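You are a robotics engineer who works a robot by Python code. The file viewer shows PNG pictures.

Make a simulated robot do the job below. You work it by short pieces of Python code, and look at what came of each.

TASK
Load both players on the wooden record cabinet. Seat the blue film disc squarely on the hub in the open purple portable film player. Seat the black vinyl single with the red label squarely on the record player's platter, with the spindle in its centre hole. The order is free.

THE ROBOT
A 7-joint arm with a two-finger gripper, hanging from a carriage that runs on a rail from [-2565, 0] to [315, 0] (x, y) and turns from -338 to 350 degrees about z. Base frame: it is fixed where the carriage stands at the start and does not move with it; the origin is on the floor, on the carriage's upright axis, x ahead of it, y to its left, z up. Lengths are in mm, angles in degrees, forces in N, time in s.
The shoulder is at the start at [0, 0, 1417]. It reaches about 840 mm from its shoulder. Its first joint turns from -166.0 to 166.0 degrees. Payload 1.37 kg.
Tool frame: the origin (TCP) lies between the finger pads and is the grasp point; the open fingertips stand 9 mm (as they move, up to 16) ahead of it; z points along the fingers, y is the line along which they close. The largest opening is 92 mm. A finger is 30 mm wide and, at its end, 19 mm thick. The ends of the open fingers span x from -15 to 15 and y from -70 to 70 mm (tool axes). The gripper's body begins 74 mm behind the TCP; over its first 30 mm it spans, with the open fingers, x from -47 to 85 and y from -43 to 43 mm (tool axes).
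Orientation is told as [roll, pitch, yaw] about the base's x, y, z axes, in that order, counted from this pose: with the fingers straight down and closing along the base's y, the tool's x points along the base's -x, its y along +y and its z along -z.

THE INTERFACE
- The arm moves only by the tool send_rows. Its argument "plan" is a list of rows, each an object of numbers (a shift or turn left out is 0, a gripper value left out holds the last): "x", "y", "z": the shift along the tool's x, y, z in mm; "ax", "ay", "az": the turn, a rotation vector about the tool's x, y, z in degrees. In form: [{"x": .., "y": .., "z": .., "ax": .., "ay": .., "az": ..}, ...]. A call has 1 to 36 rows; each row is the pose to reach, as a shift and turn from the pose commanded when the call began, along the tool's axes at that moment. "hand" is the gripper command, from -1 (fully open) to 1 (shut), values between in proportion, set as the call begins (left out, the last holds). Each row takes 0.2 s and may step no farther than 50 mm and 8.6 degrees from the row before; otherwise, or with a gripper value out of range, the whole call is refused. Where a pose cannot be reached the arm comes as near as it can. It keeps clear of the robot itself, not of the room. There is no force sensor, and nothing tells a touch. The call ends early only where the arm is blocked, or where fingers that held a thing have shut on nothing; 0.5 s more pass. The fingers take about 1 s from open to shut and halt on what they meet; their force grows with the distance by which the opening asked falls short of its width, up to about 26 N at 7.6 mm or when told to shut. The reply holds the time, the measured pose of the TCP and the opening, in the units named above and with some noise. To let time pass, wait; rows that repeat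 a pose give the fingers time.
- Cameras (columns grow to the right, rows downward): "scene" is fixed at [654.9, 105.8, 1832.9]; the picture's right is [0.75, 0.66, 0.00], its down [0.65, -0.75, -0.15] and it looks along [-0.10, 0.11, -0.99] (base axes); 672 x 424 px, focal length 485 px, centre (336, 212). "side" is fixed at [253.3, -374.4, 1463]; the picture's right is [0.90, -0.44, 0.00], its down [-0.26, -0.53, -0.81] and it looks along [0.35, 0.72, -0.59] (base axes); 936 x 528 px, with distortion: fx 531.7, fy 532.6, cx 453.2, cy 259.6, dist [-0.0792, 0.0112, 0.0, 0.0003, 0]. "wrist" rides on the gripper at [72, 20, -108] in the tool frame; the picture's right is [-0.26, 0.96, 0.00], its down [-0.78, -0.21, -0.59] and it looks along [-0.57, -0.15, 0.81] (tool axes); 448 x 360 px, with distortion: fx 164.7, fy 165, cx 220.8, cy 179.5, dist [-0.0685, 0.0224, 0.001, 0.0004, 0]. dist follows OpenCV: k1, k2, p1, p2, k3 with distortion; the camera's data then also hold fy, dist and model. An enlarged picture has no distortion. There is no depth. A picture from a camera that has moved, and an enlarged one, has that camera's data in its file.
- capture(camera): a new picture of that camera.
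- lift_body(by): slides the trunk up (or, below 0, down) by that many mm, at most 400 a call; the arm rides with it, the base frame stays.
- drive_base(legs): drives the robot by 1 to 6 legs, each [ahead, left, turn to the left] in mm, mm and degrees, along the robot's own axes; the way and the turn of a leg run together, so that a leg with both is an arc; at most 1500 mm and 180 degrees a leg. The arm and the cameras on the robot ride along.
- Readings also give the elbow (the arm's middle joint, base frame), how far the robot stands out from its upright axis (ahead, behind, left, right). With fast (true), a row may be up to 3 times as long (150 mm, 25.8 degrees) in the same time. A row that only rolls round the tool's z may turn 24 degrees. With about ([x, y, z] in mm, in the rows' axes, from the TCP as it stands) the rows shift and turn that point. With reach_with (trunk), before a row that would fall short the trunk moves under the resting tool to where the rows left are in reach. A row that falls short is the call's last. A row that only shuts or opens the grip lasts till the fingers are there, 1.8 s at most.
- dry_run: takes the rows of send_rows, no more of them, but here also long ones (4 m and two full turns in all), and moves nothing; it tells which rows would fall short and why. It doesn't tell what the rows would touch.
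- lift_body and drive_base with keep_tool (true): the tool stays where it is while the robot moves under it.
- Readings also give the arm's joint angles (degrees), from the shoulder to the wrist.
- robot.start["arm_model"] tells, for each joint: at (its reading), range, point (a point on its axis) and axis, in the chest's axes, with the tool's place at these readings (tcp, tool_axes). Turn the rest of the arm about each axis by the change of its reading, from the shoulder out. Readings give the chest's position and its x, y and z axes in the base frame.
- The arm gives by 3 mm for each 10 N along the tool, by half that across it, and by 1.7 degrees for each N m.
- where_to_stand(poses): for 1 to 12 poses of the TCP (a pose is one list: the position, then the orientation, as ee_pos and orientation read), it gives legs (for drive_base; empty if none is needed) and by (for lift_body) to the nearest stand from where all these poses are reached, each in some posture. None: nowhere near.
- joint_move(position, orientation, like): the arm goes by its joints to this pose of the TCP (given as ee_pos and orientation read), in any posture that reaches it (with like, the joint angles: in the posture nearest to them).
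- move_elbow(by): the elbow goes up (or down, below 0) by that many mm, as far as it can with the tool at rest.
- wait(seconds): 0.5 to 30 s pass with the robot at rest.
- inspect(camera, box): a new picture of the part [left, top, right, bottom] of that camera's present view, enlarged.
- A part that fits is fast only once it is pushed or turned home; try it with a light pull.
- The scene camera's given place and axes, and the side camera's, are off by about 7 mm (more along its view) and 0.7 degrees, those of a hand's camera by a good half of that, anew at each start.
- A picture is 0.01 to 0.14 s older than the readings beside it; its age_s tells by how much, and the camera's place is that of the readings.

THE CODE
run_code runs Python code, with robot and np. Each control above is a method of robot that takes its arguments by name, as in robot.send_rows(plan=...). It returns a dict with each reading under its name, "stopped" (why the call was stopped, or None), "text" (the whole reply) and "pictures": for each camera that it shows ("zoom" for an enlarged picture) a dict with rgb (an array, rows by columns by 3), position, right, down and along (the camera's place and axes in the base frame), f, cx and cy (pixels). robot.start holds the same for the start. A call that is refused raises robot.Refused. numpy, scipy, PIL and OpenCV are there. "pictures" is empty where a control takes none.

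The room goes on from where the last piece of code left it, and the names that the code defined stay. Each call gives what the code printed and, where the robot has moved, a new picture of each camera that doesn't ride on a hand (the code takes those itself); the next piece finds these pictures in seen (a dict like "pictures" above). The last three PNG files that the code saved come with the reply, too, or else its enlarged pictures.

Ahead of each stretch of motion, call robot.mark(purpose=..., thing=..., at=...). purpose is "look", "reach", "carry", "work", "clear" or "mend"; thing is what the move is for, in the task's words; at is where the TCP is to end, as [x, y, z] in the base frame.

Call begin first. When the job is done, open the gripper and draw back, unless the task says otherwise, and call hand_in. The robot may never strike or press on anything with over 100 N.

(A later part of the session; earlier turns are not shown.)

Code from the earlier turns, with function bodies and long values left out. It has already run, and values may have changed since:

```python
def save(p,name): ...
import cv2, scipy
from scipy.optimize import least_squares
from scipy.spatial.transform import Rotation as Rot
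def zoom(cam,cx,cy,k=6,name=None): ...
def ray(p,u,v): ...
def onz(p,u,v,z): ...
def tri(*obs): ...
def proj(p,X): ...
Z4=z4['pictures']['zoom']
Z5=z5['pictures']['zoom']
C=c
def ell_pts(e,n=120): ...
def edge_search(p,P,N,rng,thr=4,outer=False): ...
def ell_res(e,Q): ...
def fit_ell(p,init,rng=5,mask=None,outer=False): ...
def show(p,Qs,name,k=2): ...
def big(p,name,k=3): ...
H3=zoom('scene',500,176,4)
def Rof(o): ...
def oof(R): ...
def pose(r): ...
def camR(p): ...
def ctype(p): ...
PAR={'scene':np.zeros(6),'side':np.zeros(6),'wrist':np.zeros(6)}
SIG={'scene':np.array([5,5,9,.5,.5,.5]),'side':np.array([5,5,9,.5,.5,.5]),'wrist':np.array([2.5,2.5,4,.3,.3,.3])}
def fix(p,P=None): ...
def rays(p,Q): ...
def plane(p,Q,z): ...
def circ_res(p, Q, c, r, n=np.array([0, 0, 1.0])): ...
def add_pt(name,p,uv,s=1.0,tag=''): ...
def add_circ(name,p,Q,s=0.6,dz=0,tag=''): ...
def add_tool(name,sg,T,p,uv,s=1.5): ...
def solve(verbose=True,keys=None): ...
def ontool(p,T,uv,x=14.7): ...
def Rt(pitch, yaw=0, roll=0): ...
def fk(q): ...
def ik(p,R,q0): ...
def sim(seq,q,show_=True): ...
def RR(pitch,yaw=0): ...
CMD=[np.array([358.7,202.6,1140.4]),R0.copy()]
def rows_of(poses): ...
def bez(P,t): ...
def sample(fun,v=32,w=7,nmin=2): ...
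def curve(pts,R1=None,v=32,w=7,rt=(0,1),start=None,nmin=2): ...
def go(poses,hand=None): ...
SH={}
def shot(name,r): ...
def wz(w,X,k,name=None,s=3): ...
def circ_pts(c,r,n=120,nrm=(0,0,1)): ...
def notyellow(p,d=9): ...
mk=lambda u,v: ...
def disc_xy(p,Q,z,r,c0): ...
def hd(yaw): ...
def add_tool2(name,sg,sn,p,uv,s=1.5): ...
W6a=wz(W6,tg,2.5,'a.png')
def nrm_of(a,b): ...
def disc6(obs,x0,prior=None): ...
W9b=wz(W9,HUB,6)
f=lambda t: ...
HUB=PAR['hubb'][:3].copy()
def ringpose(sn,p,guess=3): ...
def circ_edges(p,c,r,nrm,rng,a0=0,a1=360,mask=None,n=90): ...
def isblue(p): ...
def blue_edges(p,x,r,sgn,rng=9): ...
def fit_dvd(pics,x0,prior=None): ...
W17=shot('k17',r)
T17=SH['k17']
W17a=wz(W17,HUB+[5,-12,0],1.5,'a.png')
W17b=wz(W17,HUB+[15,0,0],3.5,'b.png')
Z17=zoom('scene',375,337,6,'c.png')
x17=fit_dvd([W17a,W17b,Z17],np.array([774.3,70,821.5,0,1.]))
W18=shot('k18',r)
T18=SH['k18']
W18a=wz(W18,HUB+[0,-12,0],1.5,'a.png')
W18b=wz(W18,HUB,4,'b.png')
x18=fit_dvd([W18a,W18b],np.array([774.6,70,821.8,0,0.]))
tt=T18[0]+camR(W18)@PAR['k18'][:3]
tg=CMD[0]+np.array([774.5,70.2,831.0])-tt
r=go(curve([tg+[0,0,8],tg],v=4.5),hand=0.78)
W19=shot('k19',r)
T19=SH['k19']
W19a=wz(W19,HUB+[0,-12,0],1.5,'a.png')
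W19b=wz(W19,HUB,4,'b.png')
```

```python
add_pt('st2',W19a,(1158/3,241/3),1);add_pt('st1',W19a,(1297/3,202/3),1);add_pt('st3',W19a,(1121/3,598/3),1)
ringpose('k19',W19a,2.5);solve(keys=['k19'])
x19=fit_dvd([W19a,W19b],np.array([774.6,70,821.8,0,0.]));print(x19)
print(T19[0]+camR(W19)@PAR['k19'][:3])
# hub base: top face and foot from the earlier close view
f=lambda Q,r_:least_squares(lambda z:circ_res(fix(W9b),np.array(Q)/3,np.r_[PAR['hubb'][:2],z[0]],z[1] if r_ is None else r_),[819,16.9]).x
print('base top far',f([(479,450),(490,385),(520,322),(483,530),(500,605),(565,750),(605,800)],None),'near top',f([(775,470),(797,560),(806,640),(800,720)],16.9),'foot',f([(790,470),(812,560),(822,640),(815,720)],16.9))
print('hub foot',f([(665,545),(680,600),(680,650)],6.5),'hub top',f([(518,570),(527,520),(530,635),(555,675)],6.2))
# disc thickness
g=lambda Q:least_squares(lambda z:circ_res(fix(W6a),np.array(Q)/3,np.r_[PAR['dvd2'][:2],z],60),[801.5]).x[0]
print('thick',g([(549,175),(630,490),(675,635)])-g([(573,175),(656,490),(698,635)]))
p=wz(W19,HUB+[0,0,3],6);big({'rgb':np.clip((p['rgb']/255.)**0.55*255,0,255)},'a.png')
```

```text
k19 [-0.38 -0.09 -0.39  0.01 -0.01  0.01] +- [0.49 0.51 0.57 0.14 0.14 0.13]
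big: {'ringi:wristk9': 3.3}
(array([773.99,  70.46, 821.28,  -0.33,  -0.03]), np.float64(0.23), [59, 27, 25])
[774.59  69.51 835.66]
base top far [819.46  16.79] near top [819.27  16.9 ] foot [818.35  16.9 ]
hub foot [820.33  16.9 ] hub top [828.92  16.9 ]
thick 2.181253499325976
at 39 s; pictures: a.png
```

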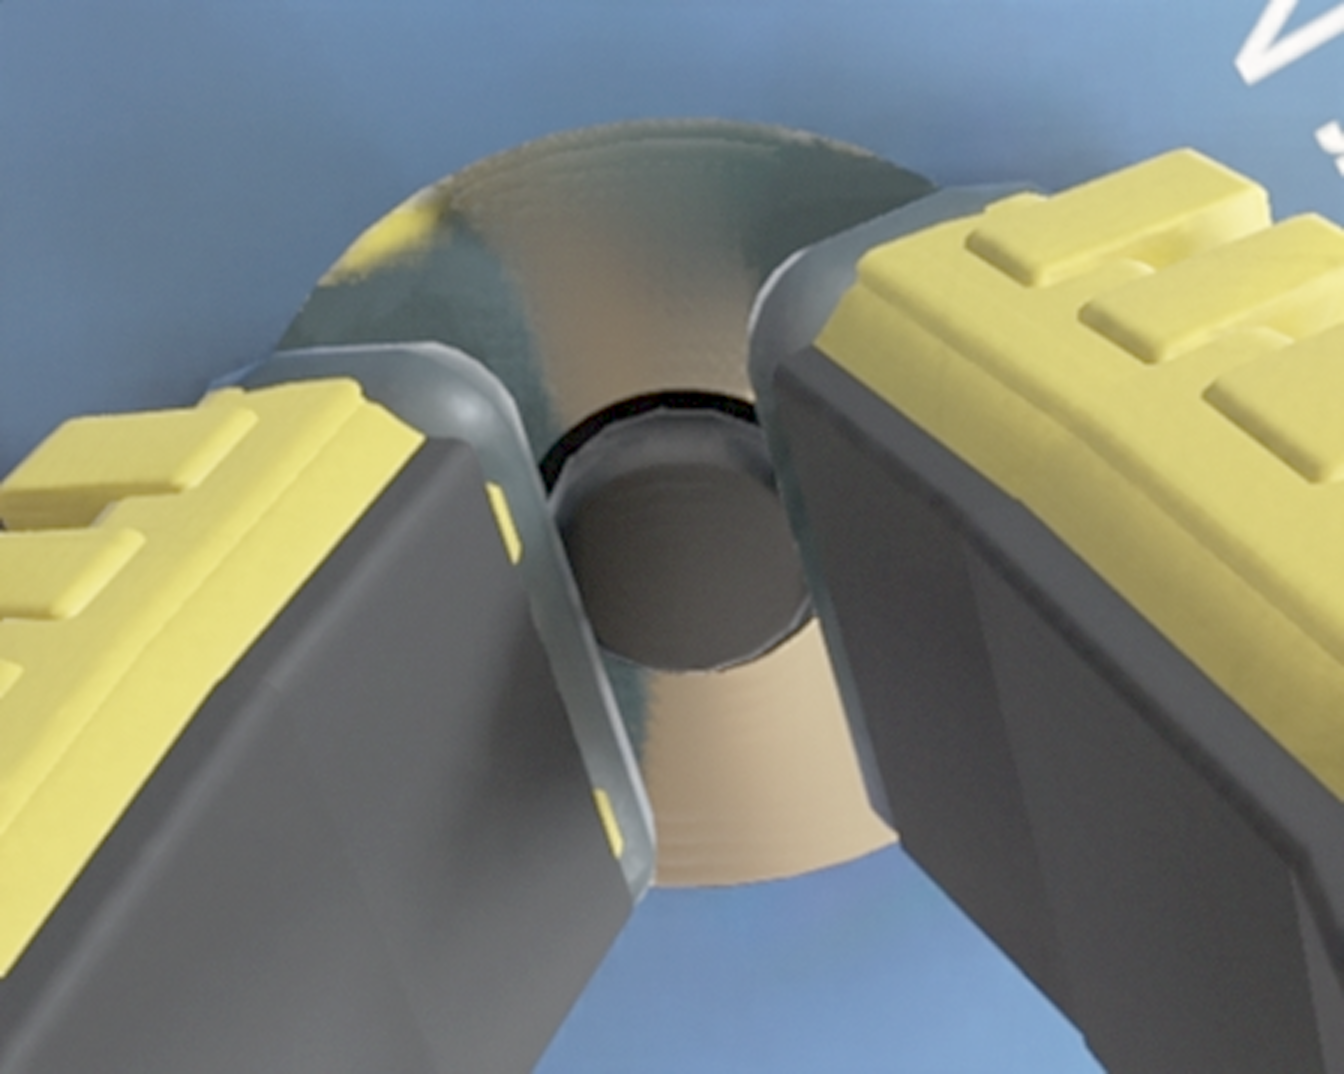

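```python
VC=np.r_[PAR['lab'][:2],801.];print(VC,PAR['lab'],PAR['vin'])
pre=VC-[118,0,0]
path=curve([[775,70,915],[640,130,935],[455,175,905],pre+[0,0,1.0]],RR(0,0),rt=(0,0,.9,1,1),v=36)
q=np.array(r['joint angles']);sh=np.array(r['chest position']);bad=0
for p_,R_ in path:
    q,e=ik(p_-sh,R_,q);pts=fk(q)[2]+sh;bad=max(bad,e);print(p_.round(),q.round(),round(e,1),pts[3].round())
dr=robot.dry_run(plan=rows_of(path))['text'];print(len(path),dr)
if bad<1 and dr.startswith('every row'):
    robot.mark(purpose='reach',thing='black vinyl single',at=list(map(float,VC-[80,0,0])))
    r=go(path)
    W20=shot('k20',r);T20=SH['k20'];W20a=wz(W20,VC-[60,0,0],2,'a.png')
    Z20=zoom('scene',325,230,4,'b.png');Z20d=zoom('scene',375,337,6,'c.png')
```

```text
[579.55 175.39 801.  ] [579.55 175.39 801.58  44.06] [579.63 175.46 800.47  87.48]
[774.  70. 847.] [ -14.   43.   47.   18.   -0. -107.  -76.] 0.0 [ 476.   61. 1015.]
[763.  75. 868.] [ -15.   33.   55.   27.   -2. -109.  -76.] 0.0 [455.  62. 996.]
[749.  81. 882.] [ -17.   22.   62.   38.   -4. -109.  -75.] 0.0 [428.  62. 970.]
[733.  87. 891.] [ -19.   11.   67.   49.   -7. -108.  -74.] 0.0 [401.  62. 946.]
[717.  93. 898.] [ -22.    2.   69.   60.  -10. -105.  -73.] 0.0 [374.  61. 923.]
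[699. 100. 903.] [ -25.   -7.   70.   71.  -14. -101.  -72.] 0.0 [344.  57. 901.]
[679. 107. 906.] [-29. -15.  68.  81. -19. -97. -70.] 0.0 [313.  51. 880.]
[659. 114. 908.] [-34. -23.  65.  91. -24. -91. -66.] 0.0 [281.  40. 862.]
[636. 122. 908.] [-39. -29.  61. 100. -31. -84. -62.] 0.0 [248.  22. 846.]
[611. 130. 907.] [-45. -35.  55. 107. -40. -77. -54.] 0.0 [218.  -3. 834.]
[584. 139. 903.] [-53. -40.  48. 111. -52. -71. -43.] 0.0 [195. -35. 828.]
[552. 148. 895.] [-60. -43.  41. 114. -65. -69. -29.] 0.0 [182. -69. 826.]
[520. 158. 883.] [-68. -45.  35. 113. -77. -71. -16.] 0.0 [183. -96. 826.]
[490. 167. 864.] [-76. -45.  30. 110. -85. -76.  -6.] 0.0 [ 194. -112.  826.]
[468. 173. 837.] [-82. -43.  27. 105. -90. -82.   2.] 0.0 [ 205. -116.  823.]
[462. 175. 814.] [-84. -42.  25. 101. -91. -84.   6.] 0.0 [ 209. -116.  821.]
[462. 175. 802.] [-84. -41.  24.  99. -91. -84.   8.] 0.0 [ 209. -115.  820.]
17 every row is in reach
t 42.6 pos [459.8 178.6 801.6] dev [-1.75  3.21 -0.4 ] rot dev [ 0.4 -0.2 -0.1] w 11.0 q [-84.1, -50.5, 41.0, 87.5, -91.3, -84.4, 12.4] chest [221.2, 0.3, 1096.0]
at 43 s; pictures: scene, side, a.png, b.png, c.png
```

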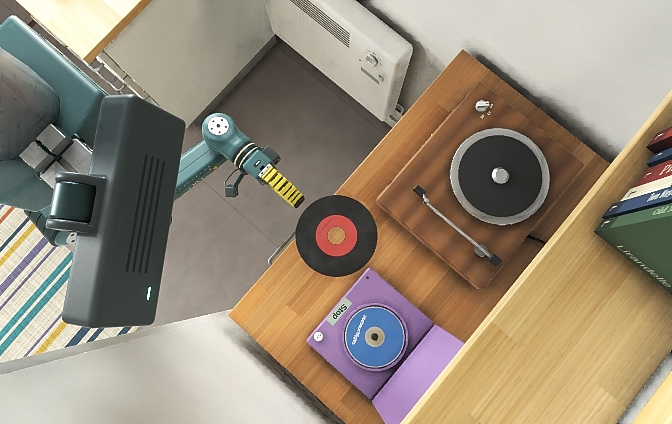

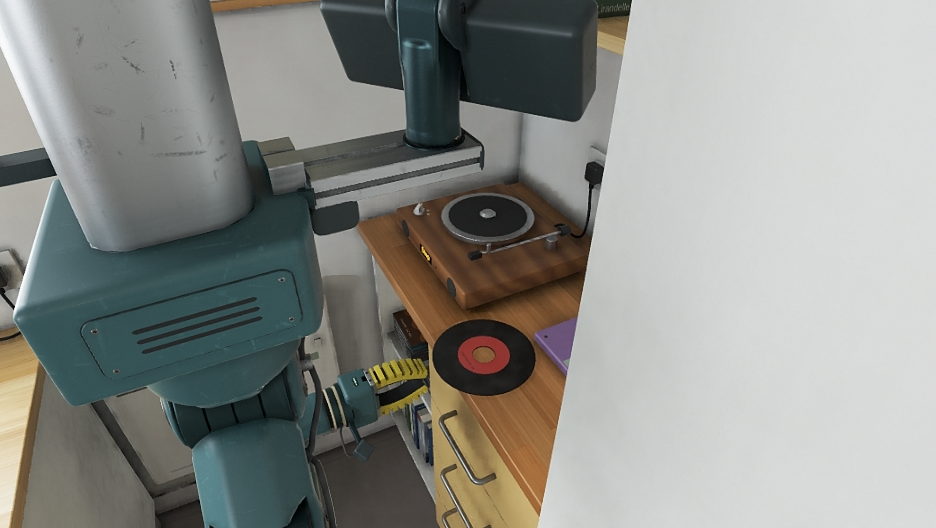

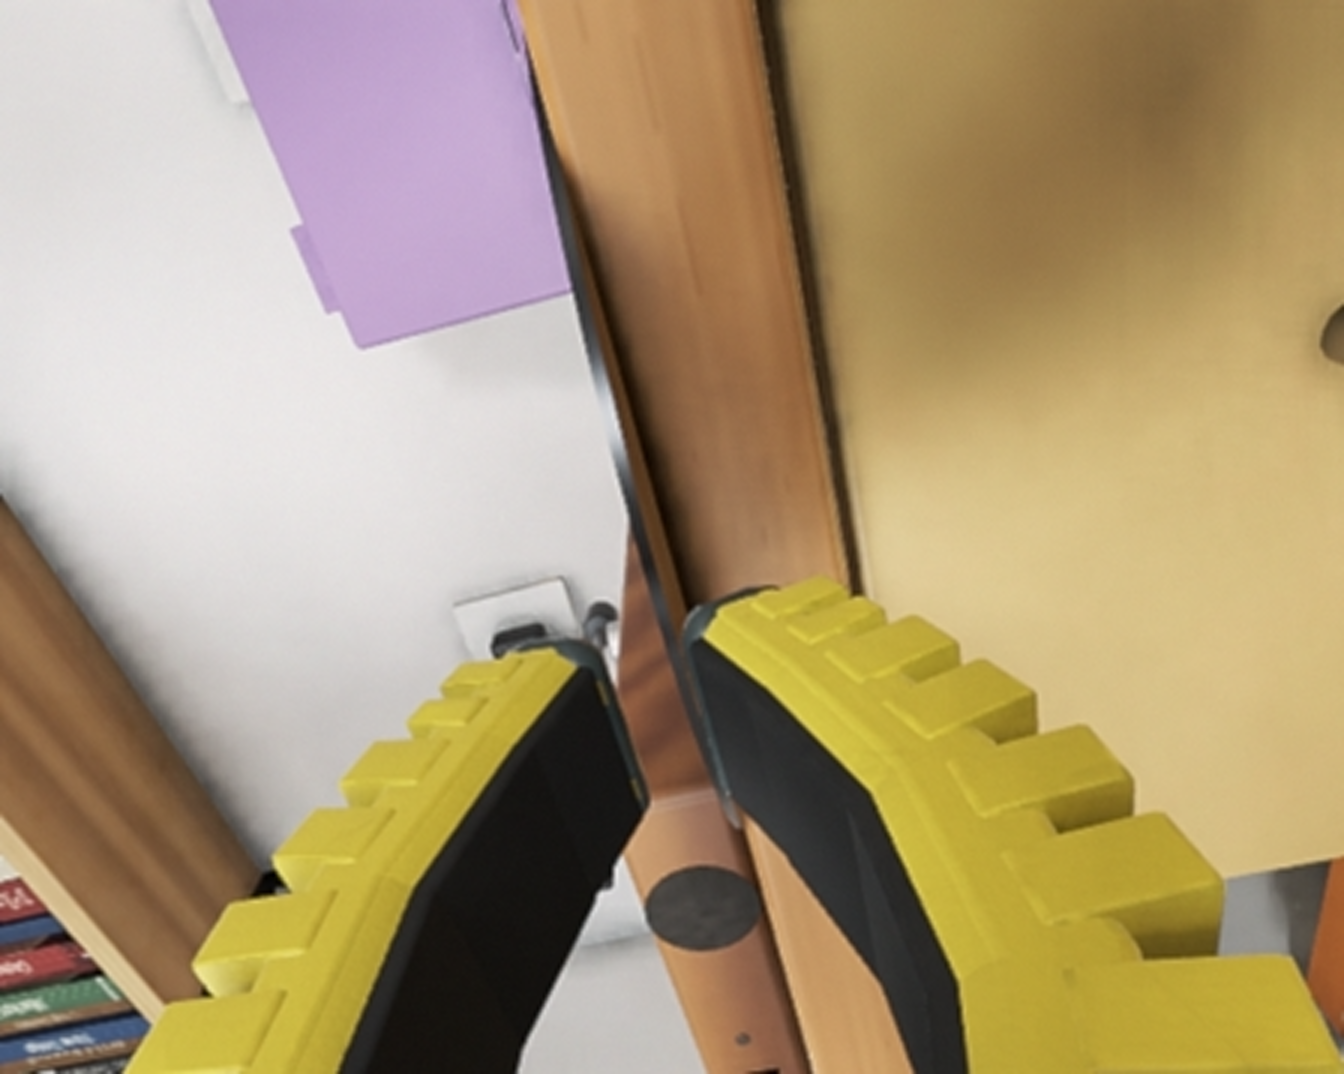

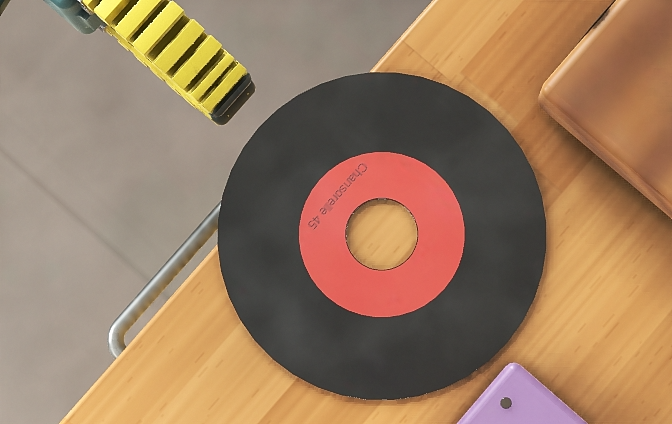

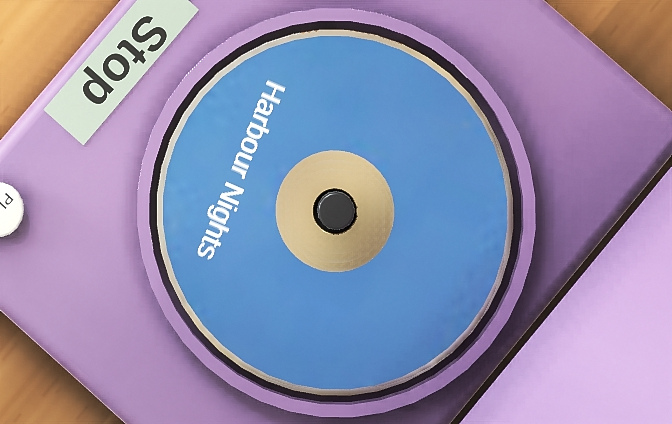

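```python
_,Q=fit_ell(Z20,((382,234.5),(165,166),0),3);cv_=disc_xy(Z20,Q,801.6,44.06,VC);print('label',cv_)
def vtop(p,Q): return least_squares(lambda z:circ_res(fix(p),np.array(Q)/3,np.r_[cv_,z],87.5),[801.5]).x[0]
zt_=vtop(W20a,[(547,170),(572,300),(603,430),(625,508)]);print('top',zt_,'rel',zt_-T20[0][2])
print('tip mid in scene',onz(fix(Z20),234,98,801.6+14))
tg=CMD[0]+np.r_[cv_-[80,0],zt_-1.0]-T20[0];print(tg)
r=go(curve([tg],v=12),hand=0.4)
W21=shot('k21',r);T21=SH['k21'];W21a=wz(W21,CMD[0],2.5,'a.png')
Z21=zoom('scene',325,230,4,'b.png')
```

```text
label [579.56 175.45]
top 803.2420427164438 rel 1.6420427164438252
tip mid in scene [474.02 177.8  815.6 ]
[501.31 172.24 802.64]
t 44.3 pos [500.4 173.1 800. ] dev [-0.91  0.86 -2.64] rot dev [ 0.4 -0.1 -0.1] w 28.6 q [-70.5, -49.3, 40.4, 87.1, -94.1, -71.1, 12.7] chest [221.1, 0.2, 1096.0]
at 44 s; pictures: scene, side, a.png, b.png
```

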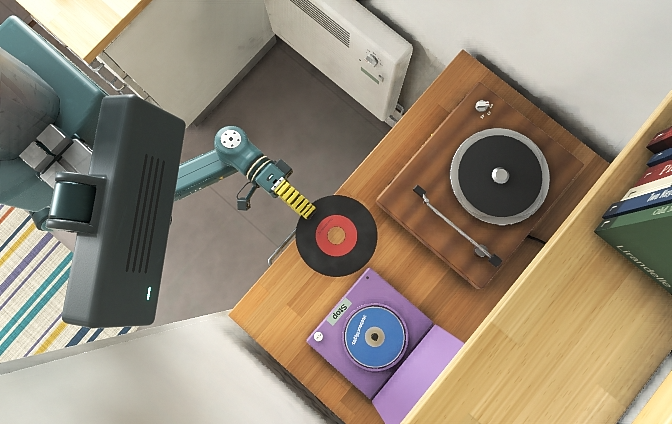

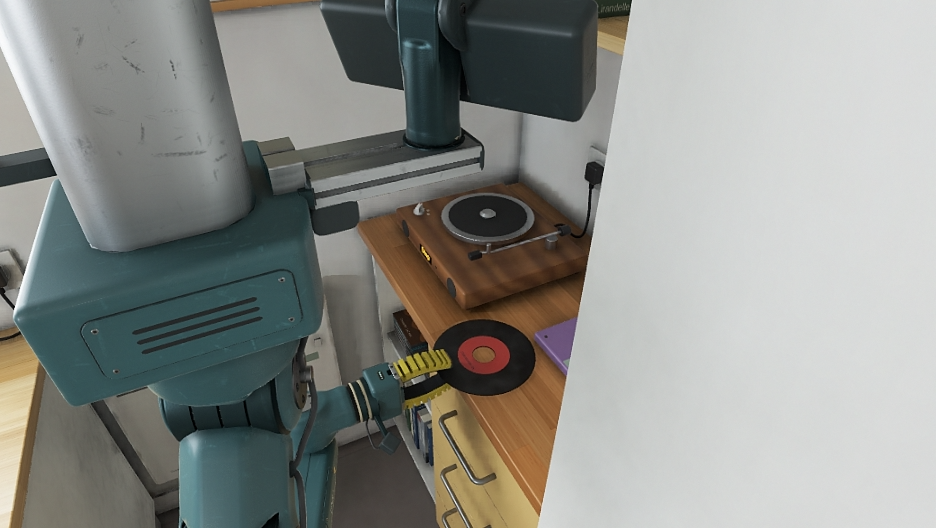

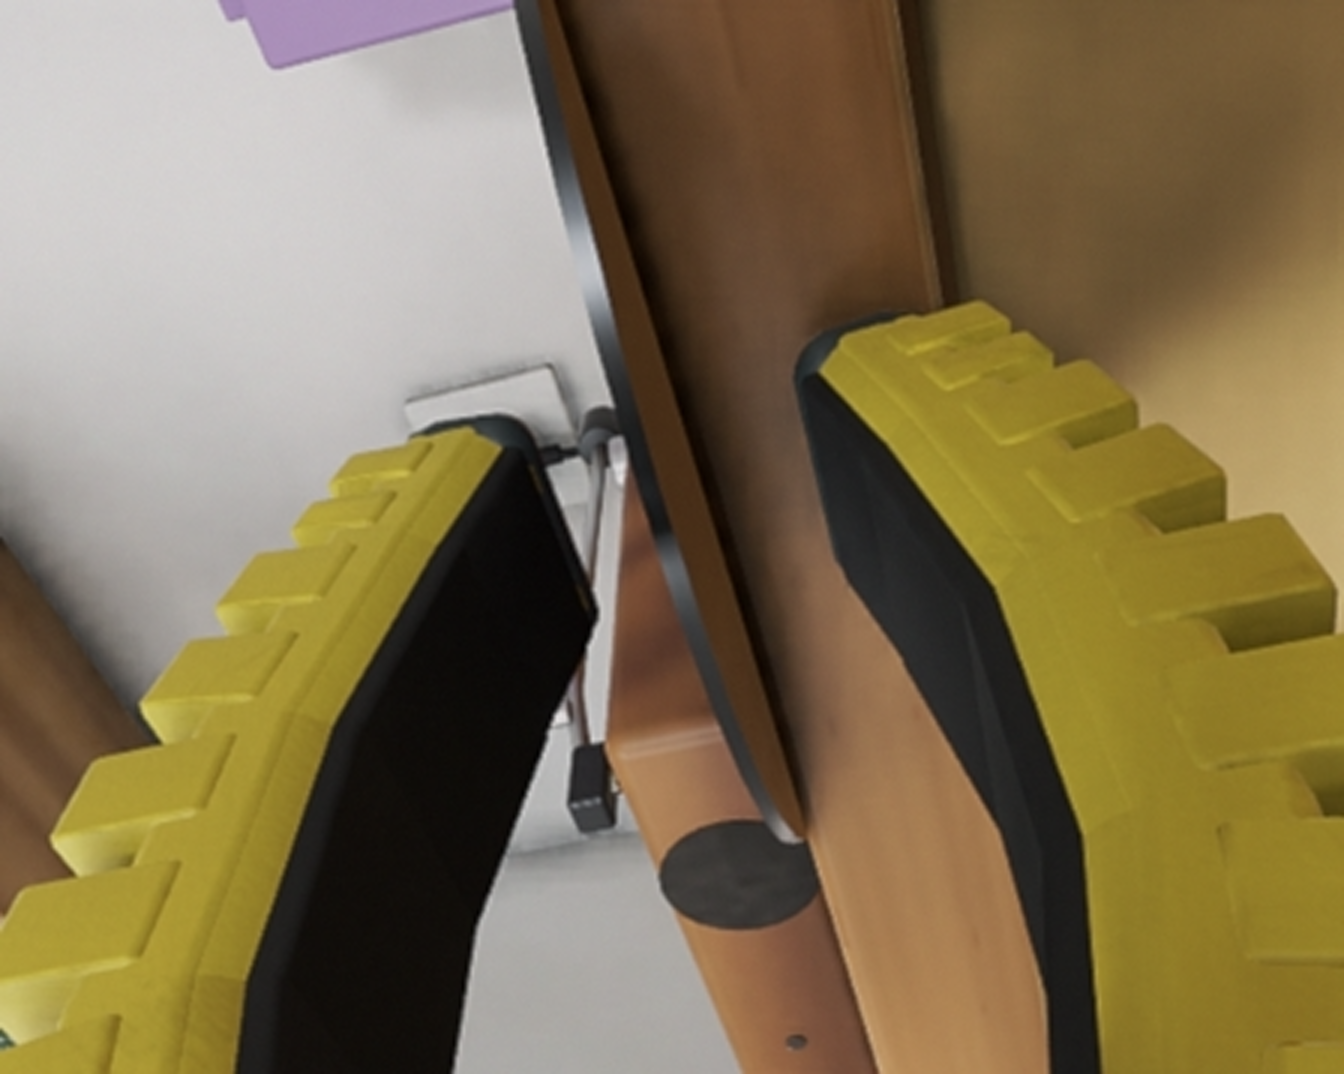

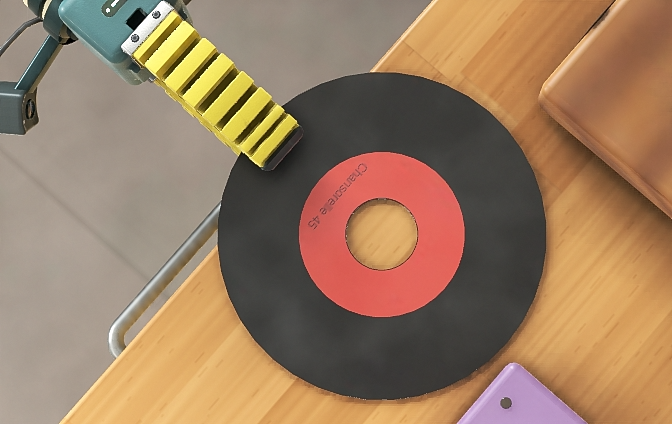

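```python
zt_=vtop(W21a,[(516,20),(547,160),(585,310),(612,405),(700,670),(735,760)]);print('top',zt_,'rel',zt_-T21[0][2])
tip=onz(fix(Z21),284,148,800+23);print('tip',tip)
dz=float(np.clip(zt_-1.1-T21[0][2],-1.5,1.5));dy=float(np.clip(cv_[1]-tip[1],-2.5,2.5))
r=go([(CMD[0]+[0,dy*0,dz],CMD[1])]*3,hand=1)
W22=shot('k22',r);T22=SH['k22'];W22a=wz(W22,CMD[0],2.5,'a.png')
def circ2(obs,x0): return least_squares(lambda c:np.concatenate([circ_res(fix(p),np.array(Q,float),c[:3],c[3]) for p,Q in obs]),x0).x
print('mat',PAR['mat'])
print('spindle top',circ2([(H3,np.array([(638,412),(685,366),(732,412),(685,459)])/2),(C,[(433,249),(466,233),(499,249),(466,266)])],[755,480,870,12]))
print('spindle shoulder',circ2([(H3,np.array([(609,419),(678,351),(746,419),(678,485)])/2),(C,[(418,261),(513,262),(466,286),(435,280),(497,280)])],[755,480,866,17]))
print('platter',circ2([(H3,np.array([(277,425),(660,42),(1069,430),(680,812)])/2),(C,[(189,273),(465,138),(743,285),(470,426)])],[755,480,861,100]))
print('headshell',tri((fix(Z4),214,222),(fix(Z5),414,292)),'post',tri((fix(Z4),228,240),(fix(Z5),461,261)),'knob',tri((fix(Z4),331,65),(fix(Z5),220,122)),'weight',tri((fix(Z4),355,351),(fix(Z5),730,200)))
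print('tt corners',[onz(fix(Z4),*q,848) for q in [(326,21),(135,241),(328,405),(520,171)]])
_,Q=fit_ell(Z20,((381.5,234),(72,72),0),2);print('hole',least_squares(lambda c:circ_res(fix(Z20),Q,np.r_[c[:2],801.6],c[2]),[580,175,19]).x)
```

```text
top 802.4770924525751 rel 2.477092452575107
tip [512.82 174.62 823.  ]
t 44.9 pos [498.3 172.7 800.9] dev [-3.01  0.46 -3.12] rot dev [ 0.4 -0.1 -0.1] w 0.0 q [-70.7, -49.6, 40.5, 87.4, -94.0, -71.2, 12.6] chest [221.1, 0.2, 1096.0]
mat [754.74 480.66 861.81  84.81]
spindle top [754.86 480.83 870.35  11.82]
spindle shoulder [754.6  480.39 865.78  17.18]
platter [754.68 480.55 861.13  99.73]
headshell (array([650.34, 344.71, 880.53]), [0.5, 0.5]) post (array([673.51, 334.96, 899.57]), [0.1, 0.1]) knob (array([634.02, 568.96, 872.98]), [0.9, 0.9]) weight (array([847.82, 333.19, 889.39]), [0.1, 0.1])
tt corners [array([596.99, 618.05, 848.  ]), array([597.26, 279.35, 848.  ]), array([870.25, 278.68, 848.  ]), array([870.35, 620.56, 848.  ])]
hole [579.52 175.33  19.46]
at 45 s; pictures: scene, side, a.png
```

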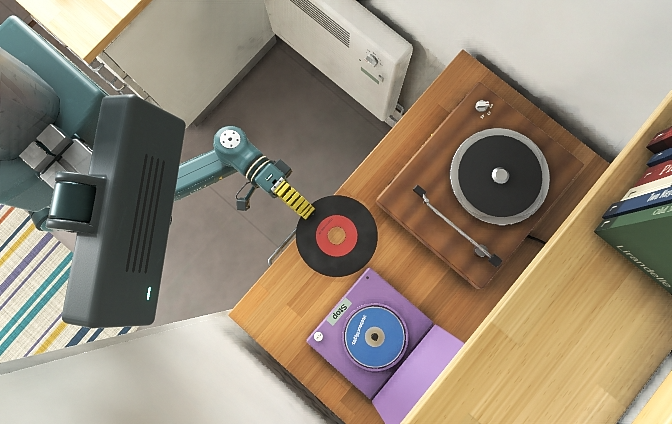

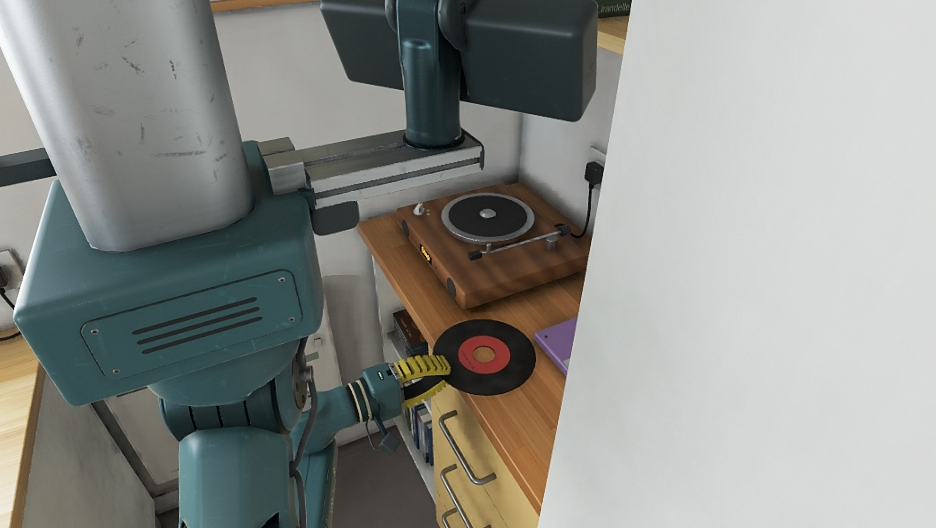

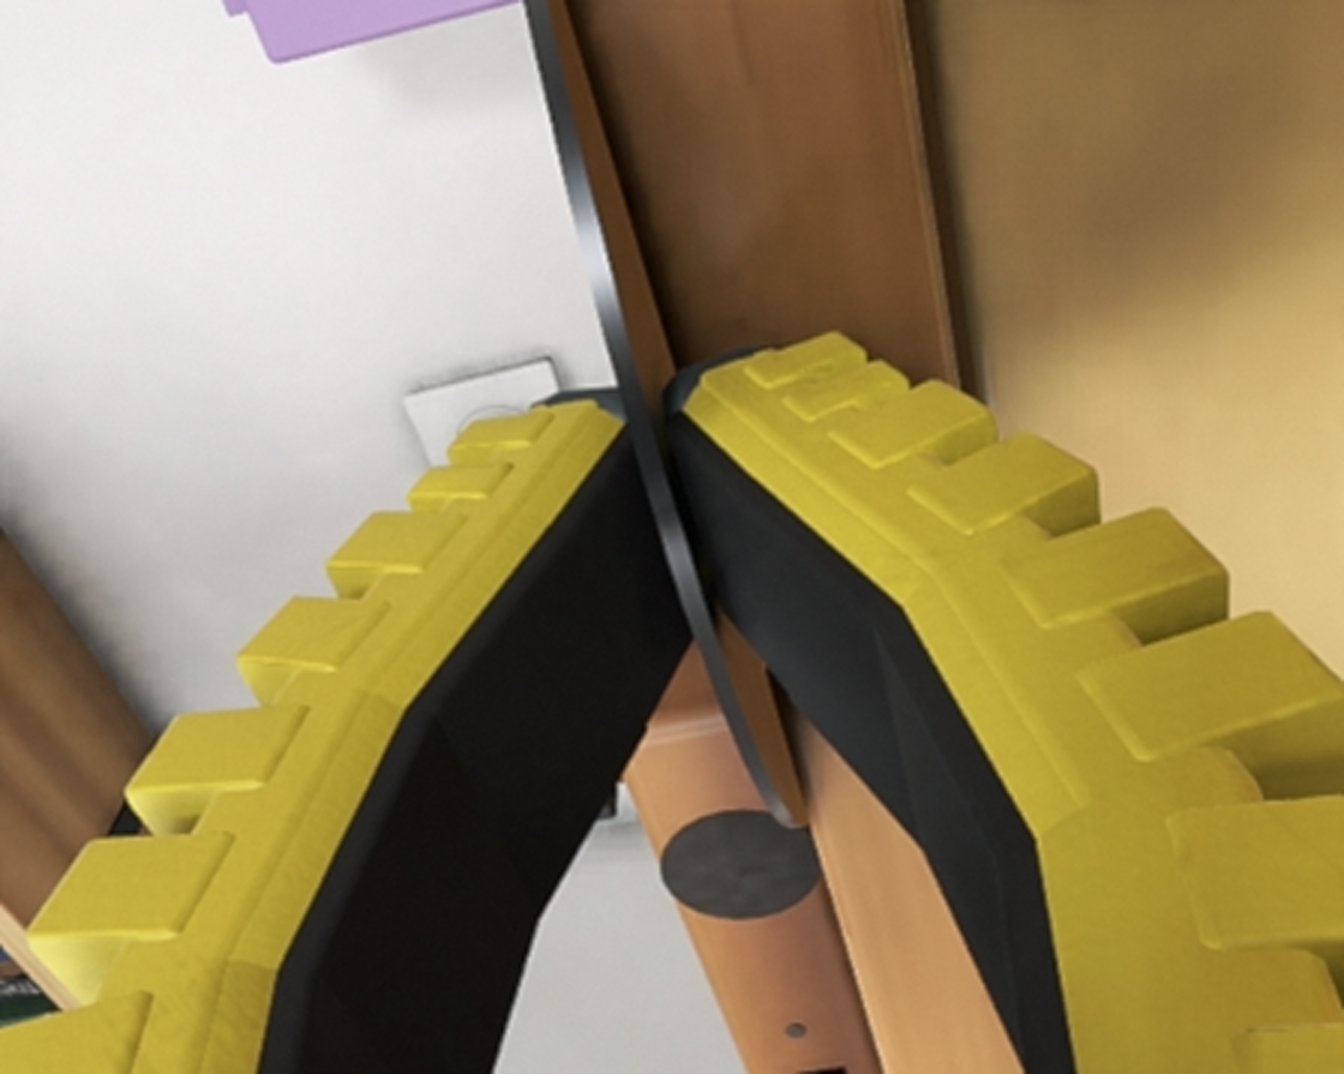

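```python
SP=np.array([754.7,480.6,861.8])
robot.mark(purpose='carry',thing='black vinyl single',at=[676,467,897])
r=go(curve([CMD[0]+[0,0,50]],v=14))
W23=shot('k23',r);T23=SH['k23'];W23a=wz(W23,CMD[0]+[40,0,0],1.7,'a.png')
g23=zoom('side',475,340,4,'b.png');Z23=zoom('scene',325,230,4,'c.png')
def red_edges(p):
    hsv=cv2.cvtColor(p['rgb'].astype(np.uint8),cv2.COLOR_RGB2HSV)
    m=(((hsv[...,0]<5)|(hsv[...,0]>172))&(hsv[...,1]>100)&(hsv[...,2]>90)).astype(np.uint8);m=cv2.morphologyEx(m,cv2.MORPH_CLOSE,np.ones((5,5)))
    c=max(cv2.findContours(m,cv2.RETR_EXTERNAL,cv2.CHAIN_APPROX_NONE)[0],key=cv2.contourArea)[:,0]+.5
    return fit_ell(p,c,3)[1]
def fit_vin(pics,x0,outer=True):
    obs=[(p,red_edges(p),44.06) for p in pics];x,s=disc6(obs,x0);return x,round(s,2)
xv,s=fit_vin([g23,Z23],[580,175,845,0,5]);print(xv,s,'in tool',T23[1].T@(xv[:3]-T23[0]))
```

```text
t 46.4 pos [498.2 172.4 851.5] dev [-3.11  0.16 -2.52] rot dev [ 0.2  0.1 -0.1] w 0.0 q [-72.2, -52.9, 45.3, 94.3, -90.9, -72.3, 3.6] chest [221.1, 0.2, 1096.0]
[579.16 176.3  841.81  -0.03   7.6 ] 0.16 in tool [-4.    9.56 80.97]
at 46 s; pictures: scene, side, a.png, b.png, c.png
```

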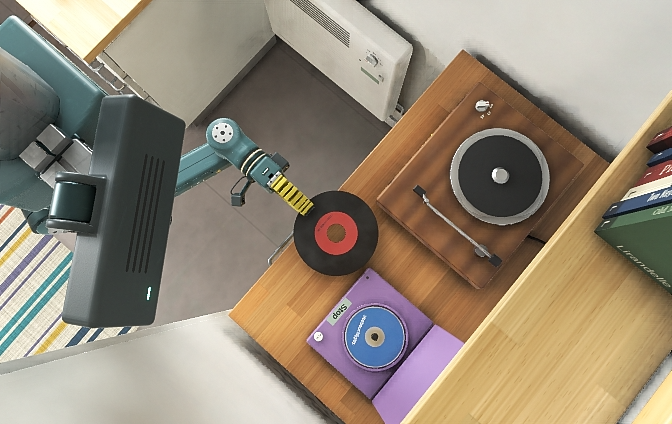

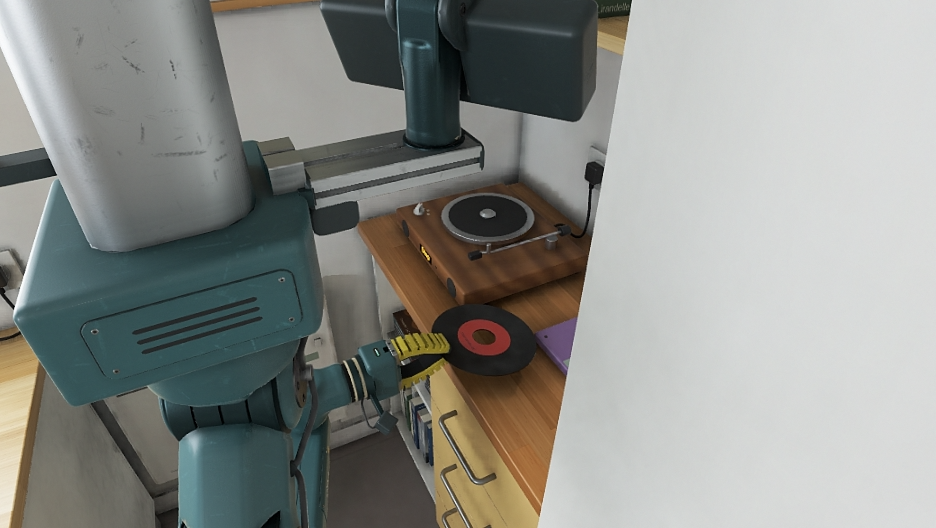

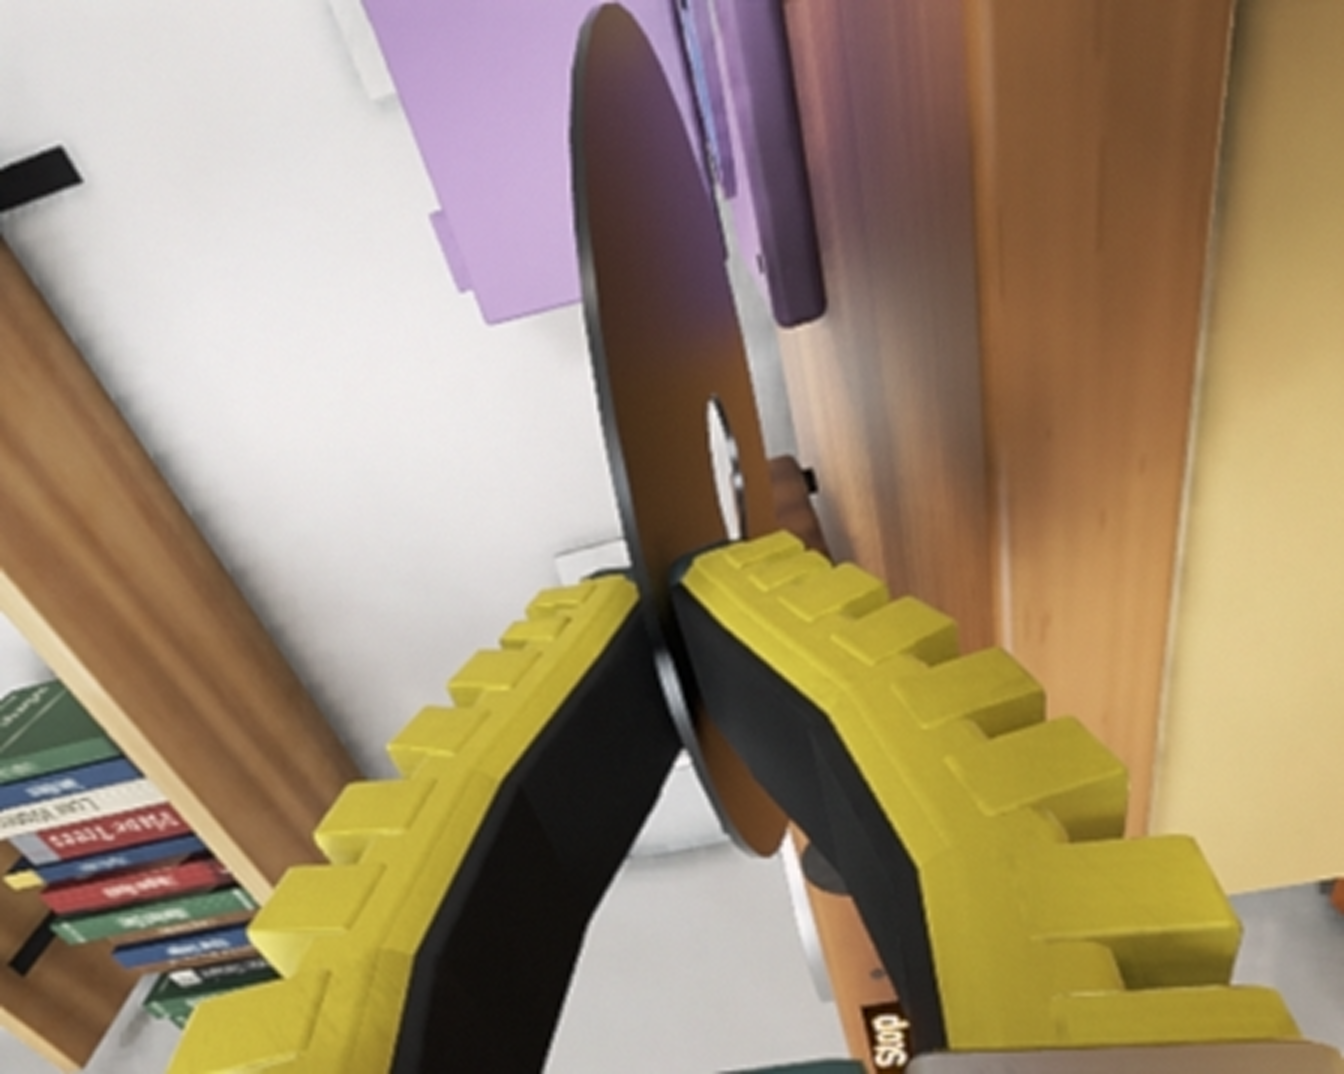

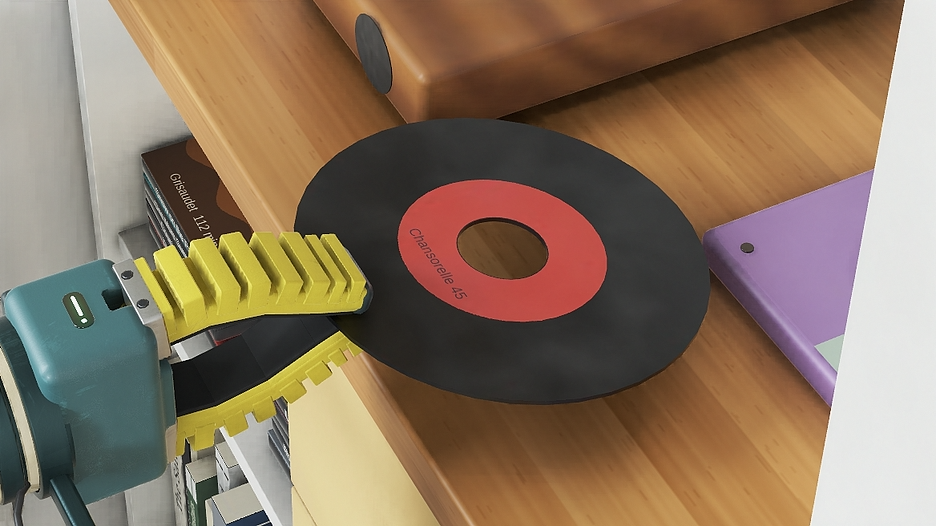

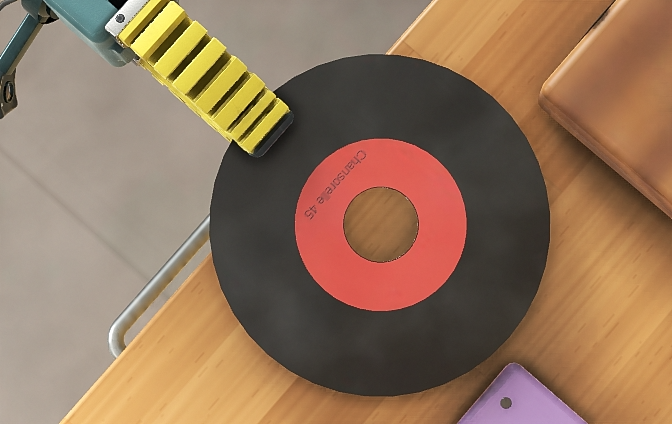

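```python
YV=10;cin=np.array([-4,9.6,81.]);bias=np.array([2.5,-0.3,2.0])
Rv=RR(4.5,YV);tg=SP+np.array([0,0,50.])-Rv@cin+bias;print(tg)
path=curve([[501,172,985],[505,320,1005],[570,450,985],tg+[0,0,35],tg],Rv,v=27)
obst=np.array([[650,345,882],[673.5,335,900],[760,334,888],[848,333,890],[634,569,874],[597,279,848],[640,279,848],[674,169,818]])
q=np.array(r['joint angles']);sh=np.array(r['chest position']);bad=0;cl=999
for p_,R_ in path:
    q,e=ik(p_-sh,R_,q);bad=max(bad,e)
    for dr_ in (7.6,20):
        Rd=R_@Rot.from_euler('x',-dr_,degrees=True).as_matrix();c_=p_+Rd@[-4,0,81.5];L=(obst-c_)@Rd
        cl=min(cl,np.hypot(np.maximum(np.hypot(L[:,0],L[:,2])-87.5,0),L[:,1]).min())
dr=robot.dry_run(plan=rows_of(path))['text'];print(len(path),dr,bad,'clear',cl,q.round(),fk(q)[2][3]+sh)
if bad<1 and dr.startswith('every row') and cl>12:
    r=go(path)
    W24=shot('k24',r);T24=SH['k24'];W24a=wz(W24,SP+[-10,0,15],1.8,'a.png')
    g24=zoom('side',470,205,4.5,'b.png');Z24=zoom('scene',495,170,3.5,'c.png')
    xv,s=fit_vin([g24,Z24],[755,480,912,0,12]);print(xv,s,'in tool',T24[1].T@(xv[:3]-T24[0]))
```

```text
[679.11 462.47 929.73]
19 every row is in reach 0.0019795424481038578 clear 13.224687905597694 [-62.  22.  30.  47. -78. -53. -14.] [315.6  178.12 881.98]
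t 50.6 pos [676.7 462.5 926.7] dev [-2.41  0.03 -3.03] rot dev [ 0.37 -0.34  0.1 ] w 0.0 q [-62.0, 18.2, 38.3, 39.1, -80.4, -52.7, -10.1] chest [220.3, 0.8, 1094.7]
[754.52 480.04 910.73  -2.08  11.99] 0.13 in tool [-3.53 10.25 80.63]
at 51 s; pictures: scene, side, a.png, b.png, c.png
```

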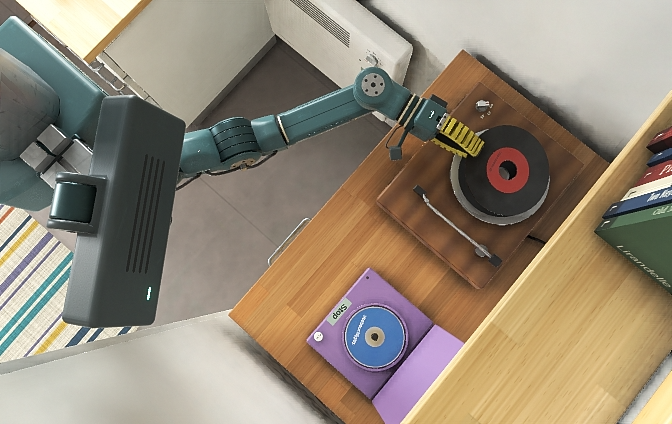

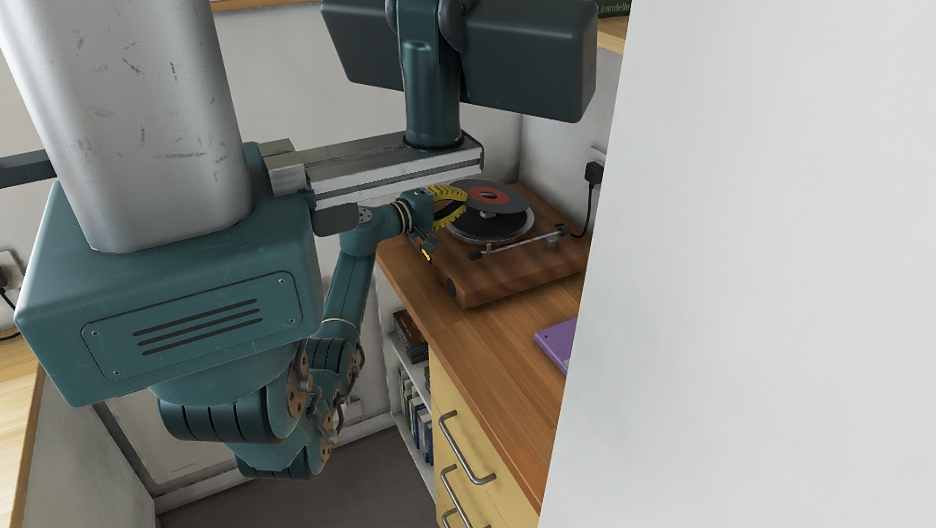

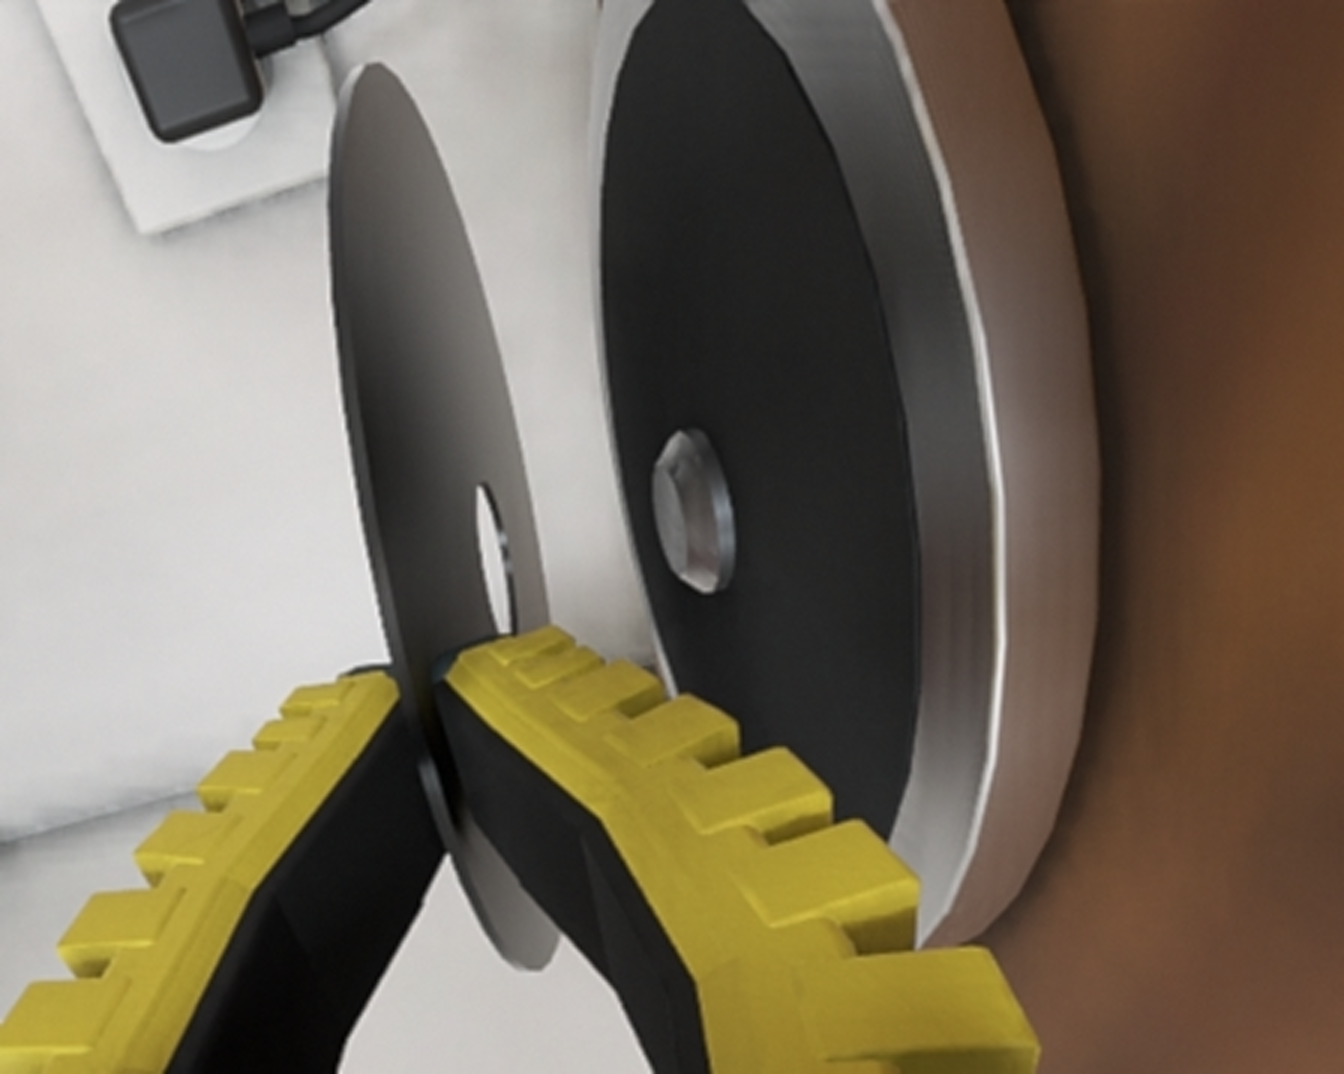

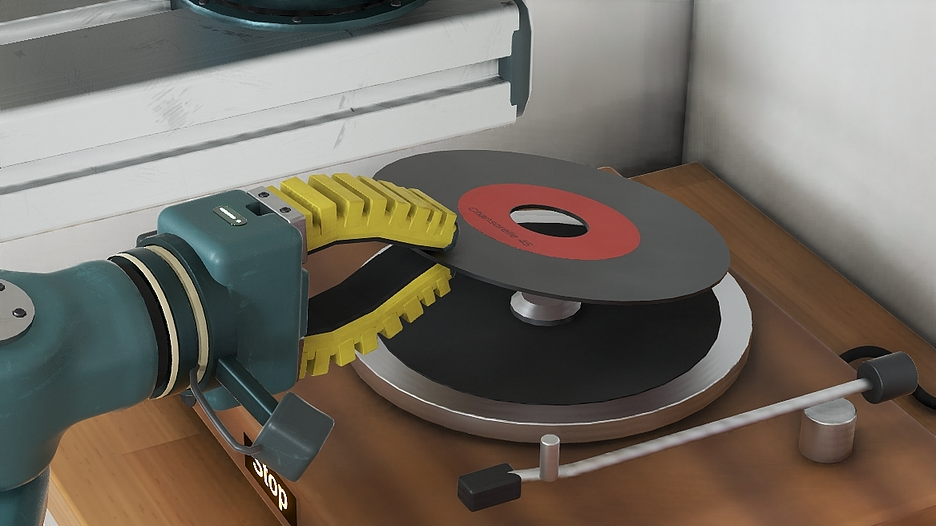

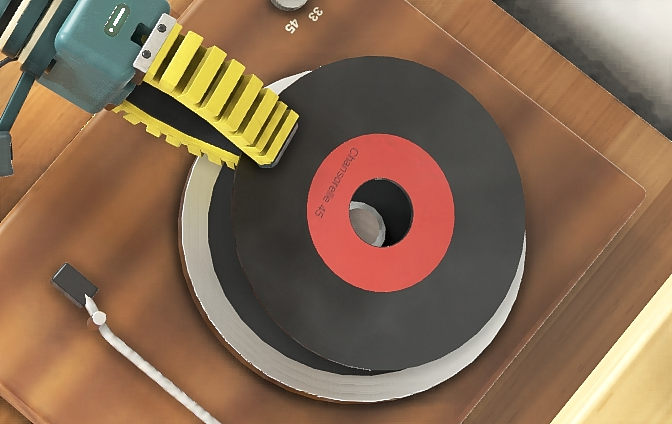

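```python
h=hd(YV);pt=np.array([676.7,462.5,926.9]);bias=CMD[0]-pt
p0=pt+1.0*h+[0,0.5,-28.6]
path=curve([p0+bias+[0,0,6],p0+bias,p0+bias],RR(17,YV),rt=(0,0,0,0,0,1),v=8,w=4.5)
piv=np.array([0,13.4,0.]);rim0=p0+RR(17,YV)@piv
th1=48;low=30.8*np.cos(np.radians(th1))+9.9*np.sin(np.radians(th1))-13.4*np.cos(np.radians(th1))
rim1=rim0-0.7*h;rim1[2]=861.3+2.2+low;print(rim0,rim1)
f=lambda t:(rim0*(1-t)+rim1*t-RR(17+(th1-17)*t,YV)@piv+bias,RR(17+(th1-17)*t,YV))
path2=[(p0+bias,RR(17,YV))]+sample(f,v=8,w=5)
dr=robot.dry_run(plan=rows_of(path+path2))['text'];print(len(path),len(path2),dr)
if dr.startswith('every row'):
    robot.mark(purpose='carry',thing='black vinyl single',at=list(map(float,path2[-1][0]-bias)))
    r=go(path)
    g25=zoom('side',470,205,4.5);Z25=zoom('scene',495,170,3.5)
    xv,s=fit_vin([g25,Z25],[755,480,882,0,12]);print(xv,s,'off',xv[:2]-SP[:2])
    if np.linalg.norm(xv[:2]-SP[:2])<3 and r['ee_pos'][2]>896 and not r['stopped']:
        r=go(path2,hand=0.45)
    W26=shot('k26',r);T26=SH['k26'];W26a=wz(W26,SP+[-45,0,10],1.8,'a.png')
    g26=zoom('side',470,205,4.5,'b.png');Z26=zoom('scene',495,170,3.5,'c.png')
    xv,s=fit_vin([g26,Z26],[755,480,875,0,7]);print(xv,s,'off',xv[:2]-SP[:2])
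```

```text
[673.83 462.49 885.49] [673.14 462.37 882.5 ]
8 10 every row is in reach
t 52.6 pos [678.4 462.9 900.4] dev [-1.7  -0.24 -0.73] rot dev [ 0.15 -0.28  0.2 ] w 0.0 q [-62.9, 19.5, 42.4, 35.8, -64.6, -57.5, -20.7] chest [220.6, 1.0, 1094.7]
[755.98 480.83 881.95  -2.26  11.97] 0.14 off [1.28 0.23]
t 55.3 pos [683.4 463.3 892.5] dev [-1.96 -0.77 -1.79] rot dev [ 0.13 -0.18 -0.1 ] w 26.0 q [-59.7, 37.9, 44.9, 21.8, -31.7, -76.5, -40.6] chest [220.5, 1.0, 1094.7]
[755.49 481.31 873.59  -1.29   6.3 ] 0.12 off [0.79 0.71]
at 55 s; pictures: scene, side, a.png, b.png, c.png
```

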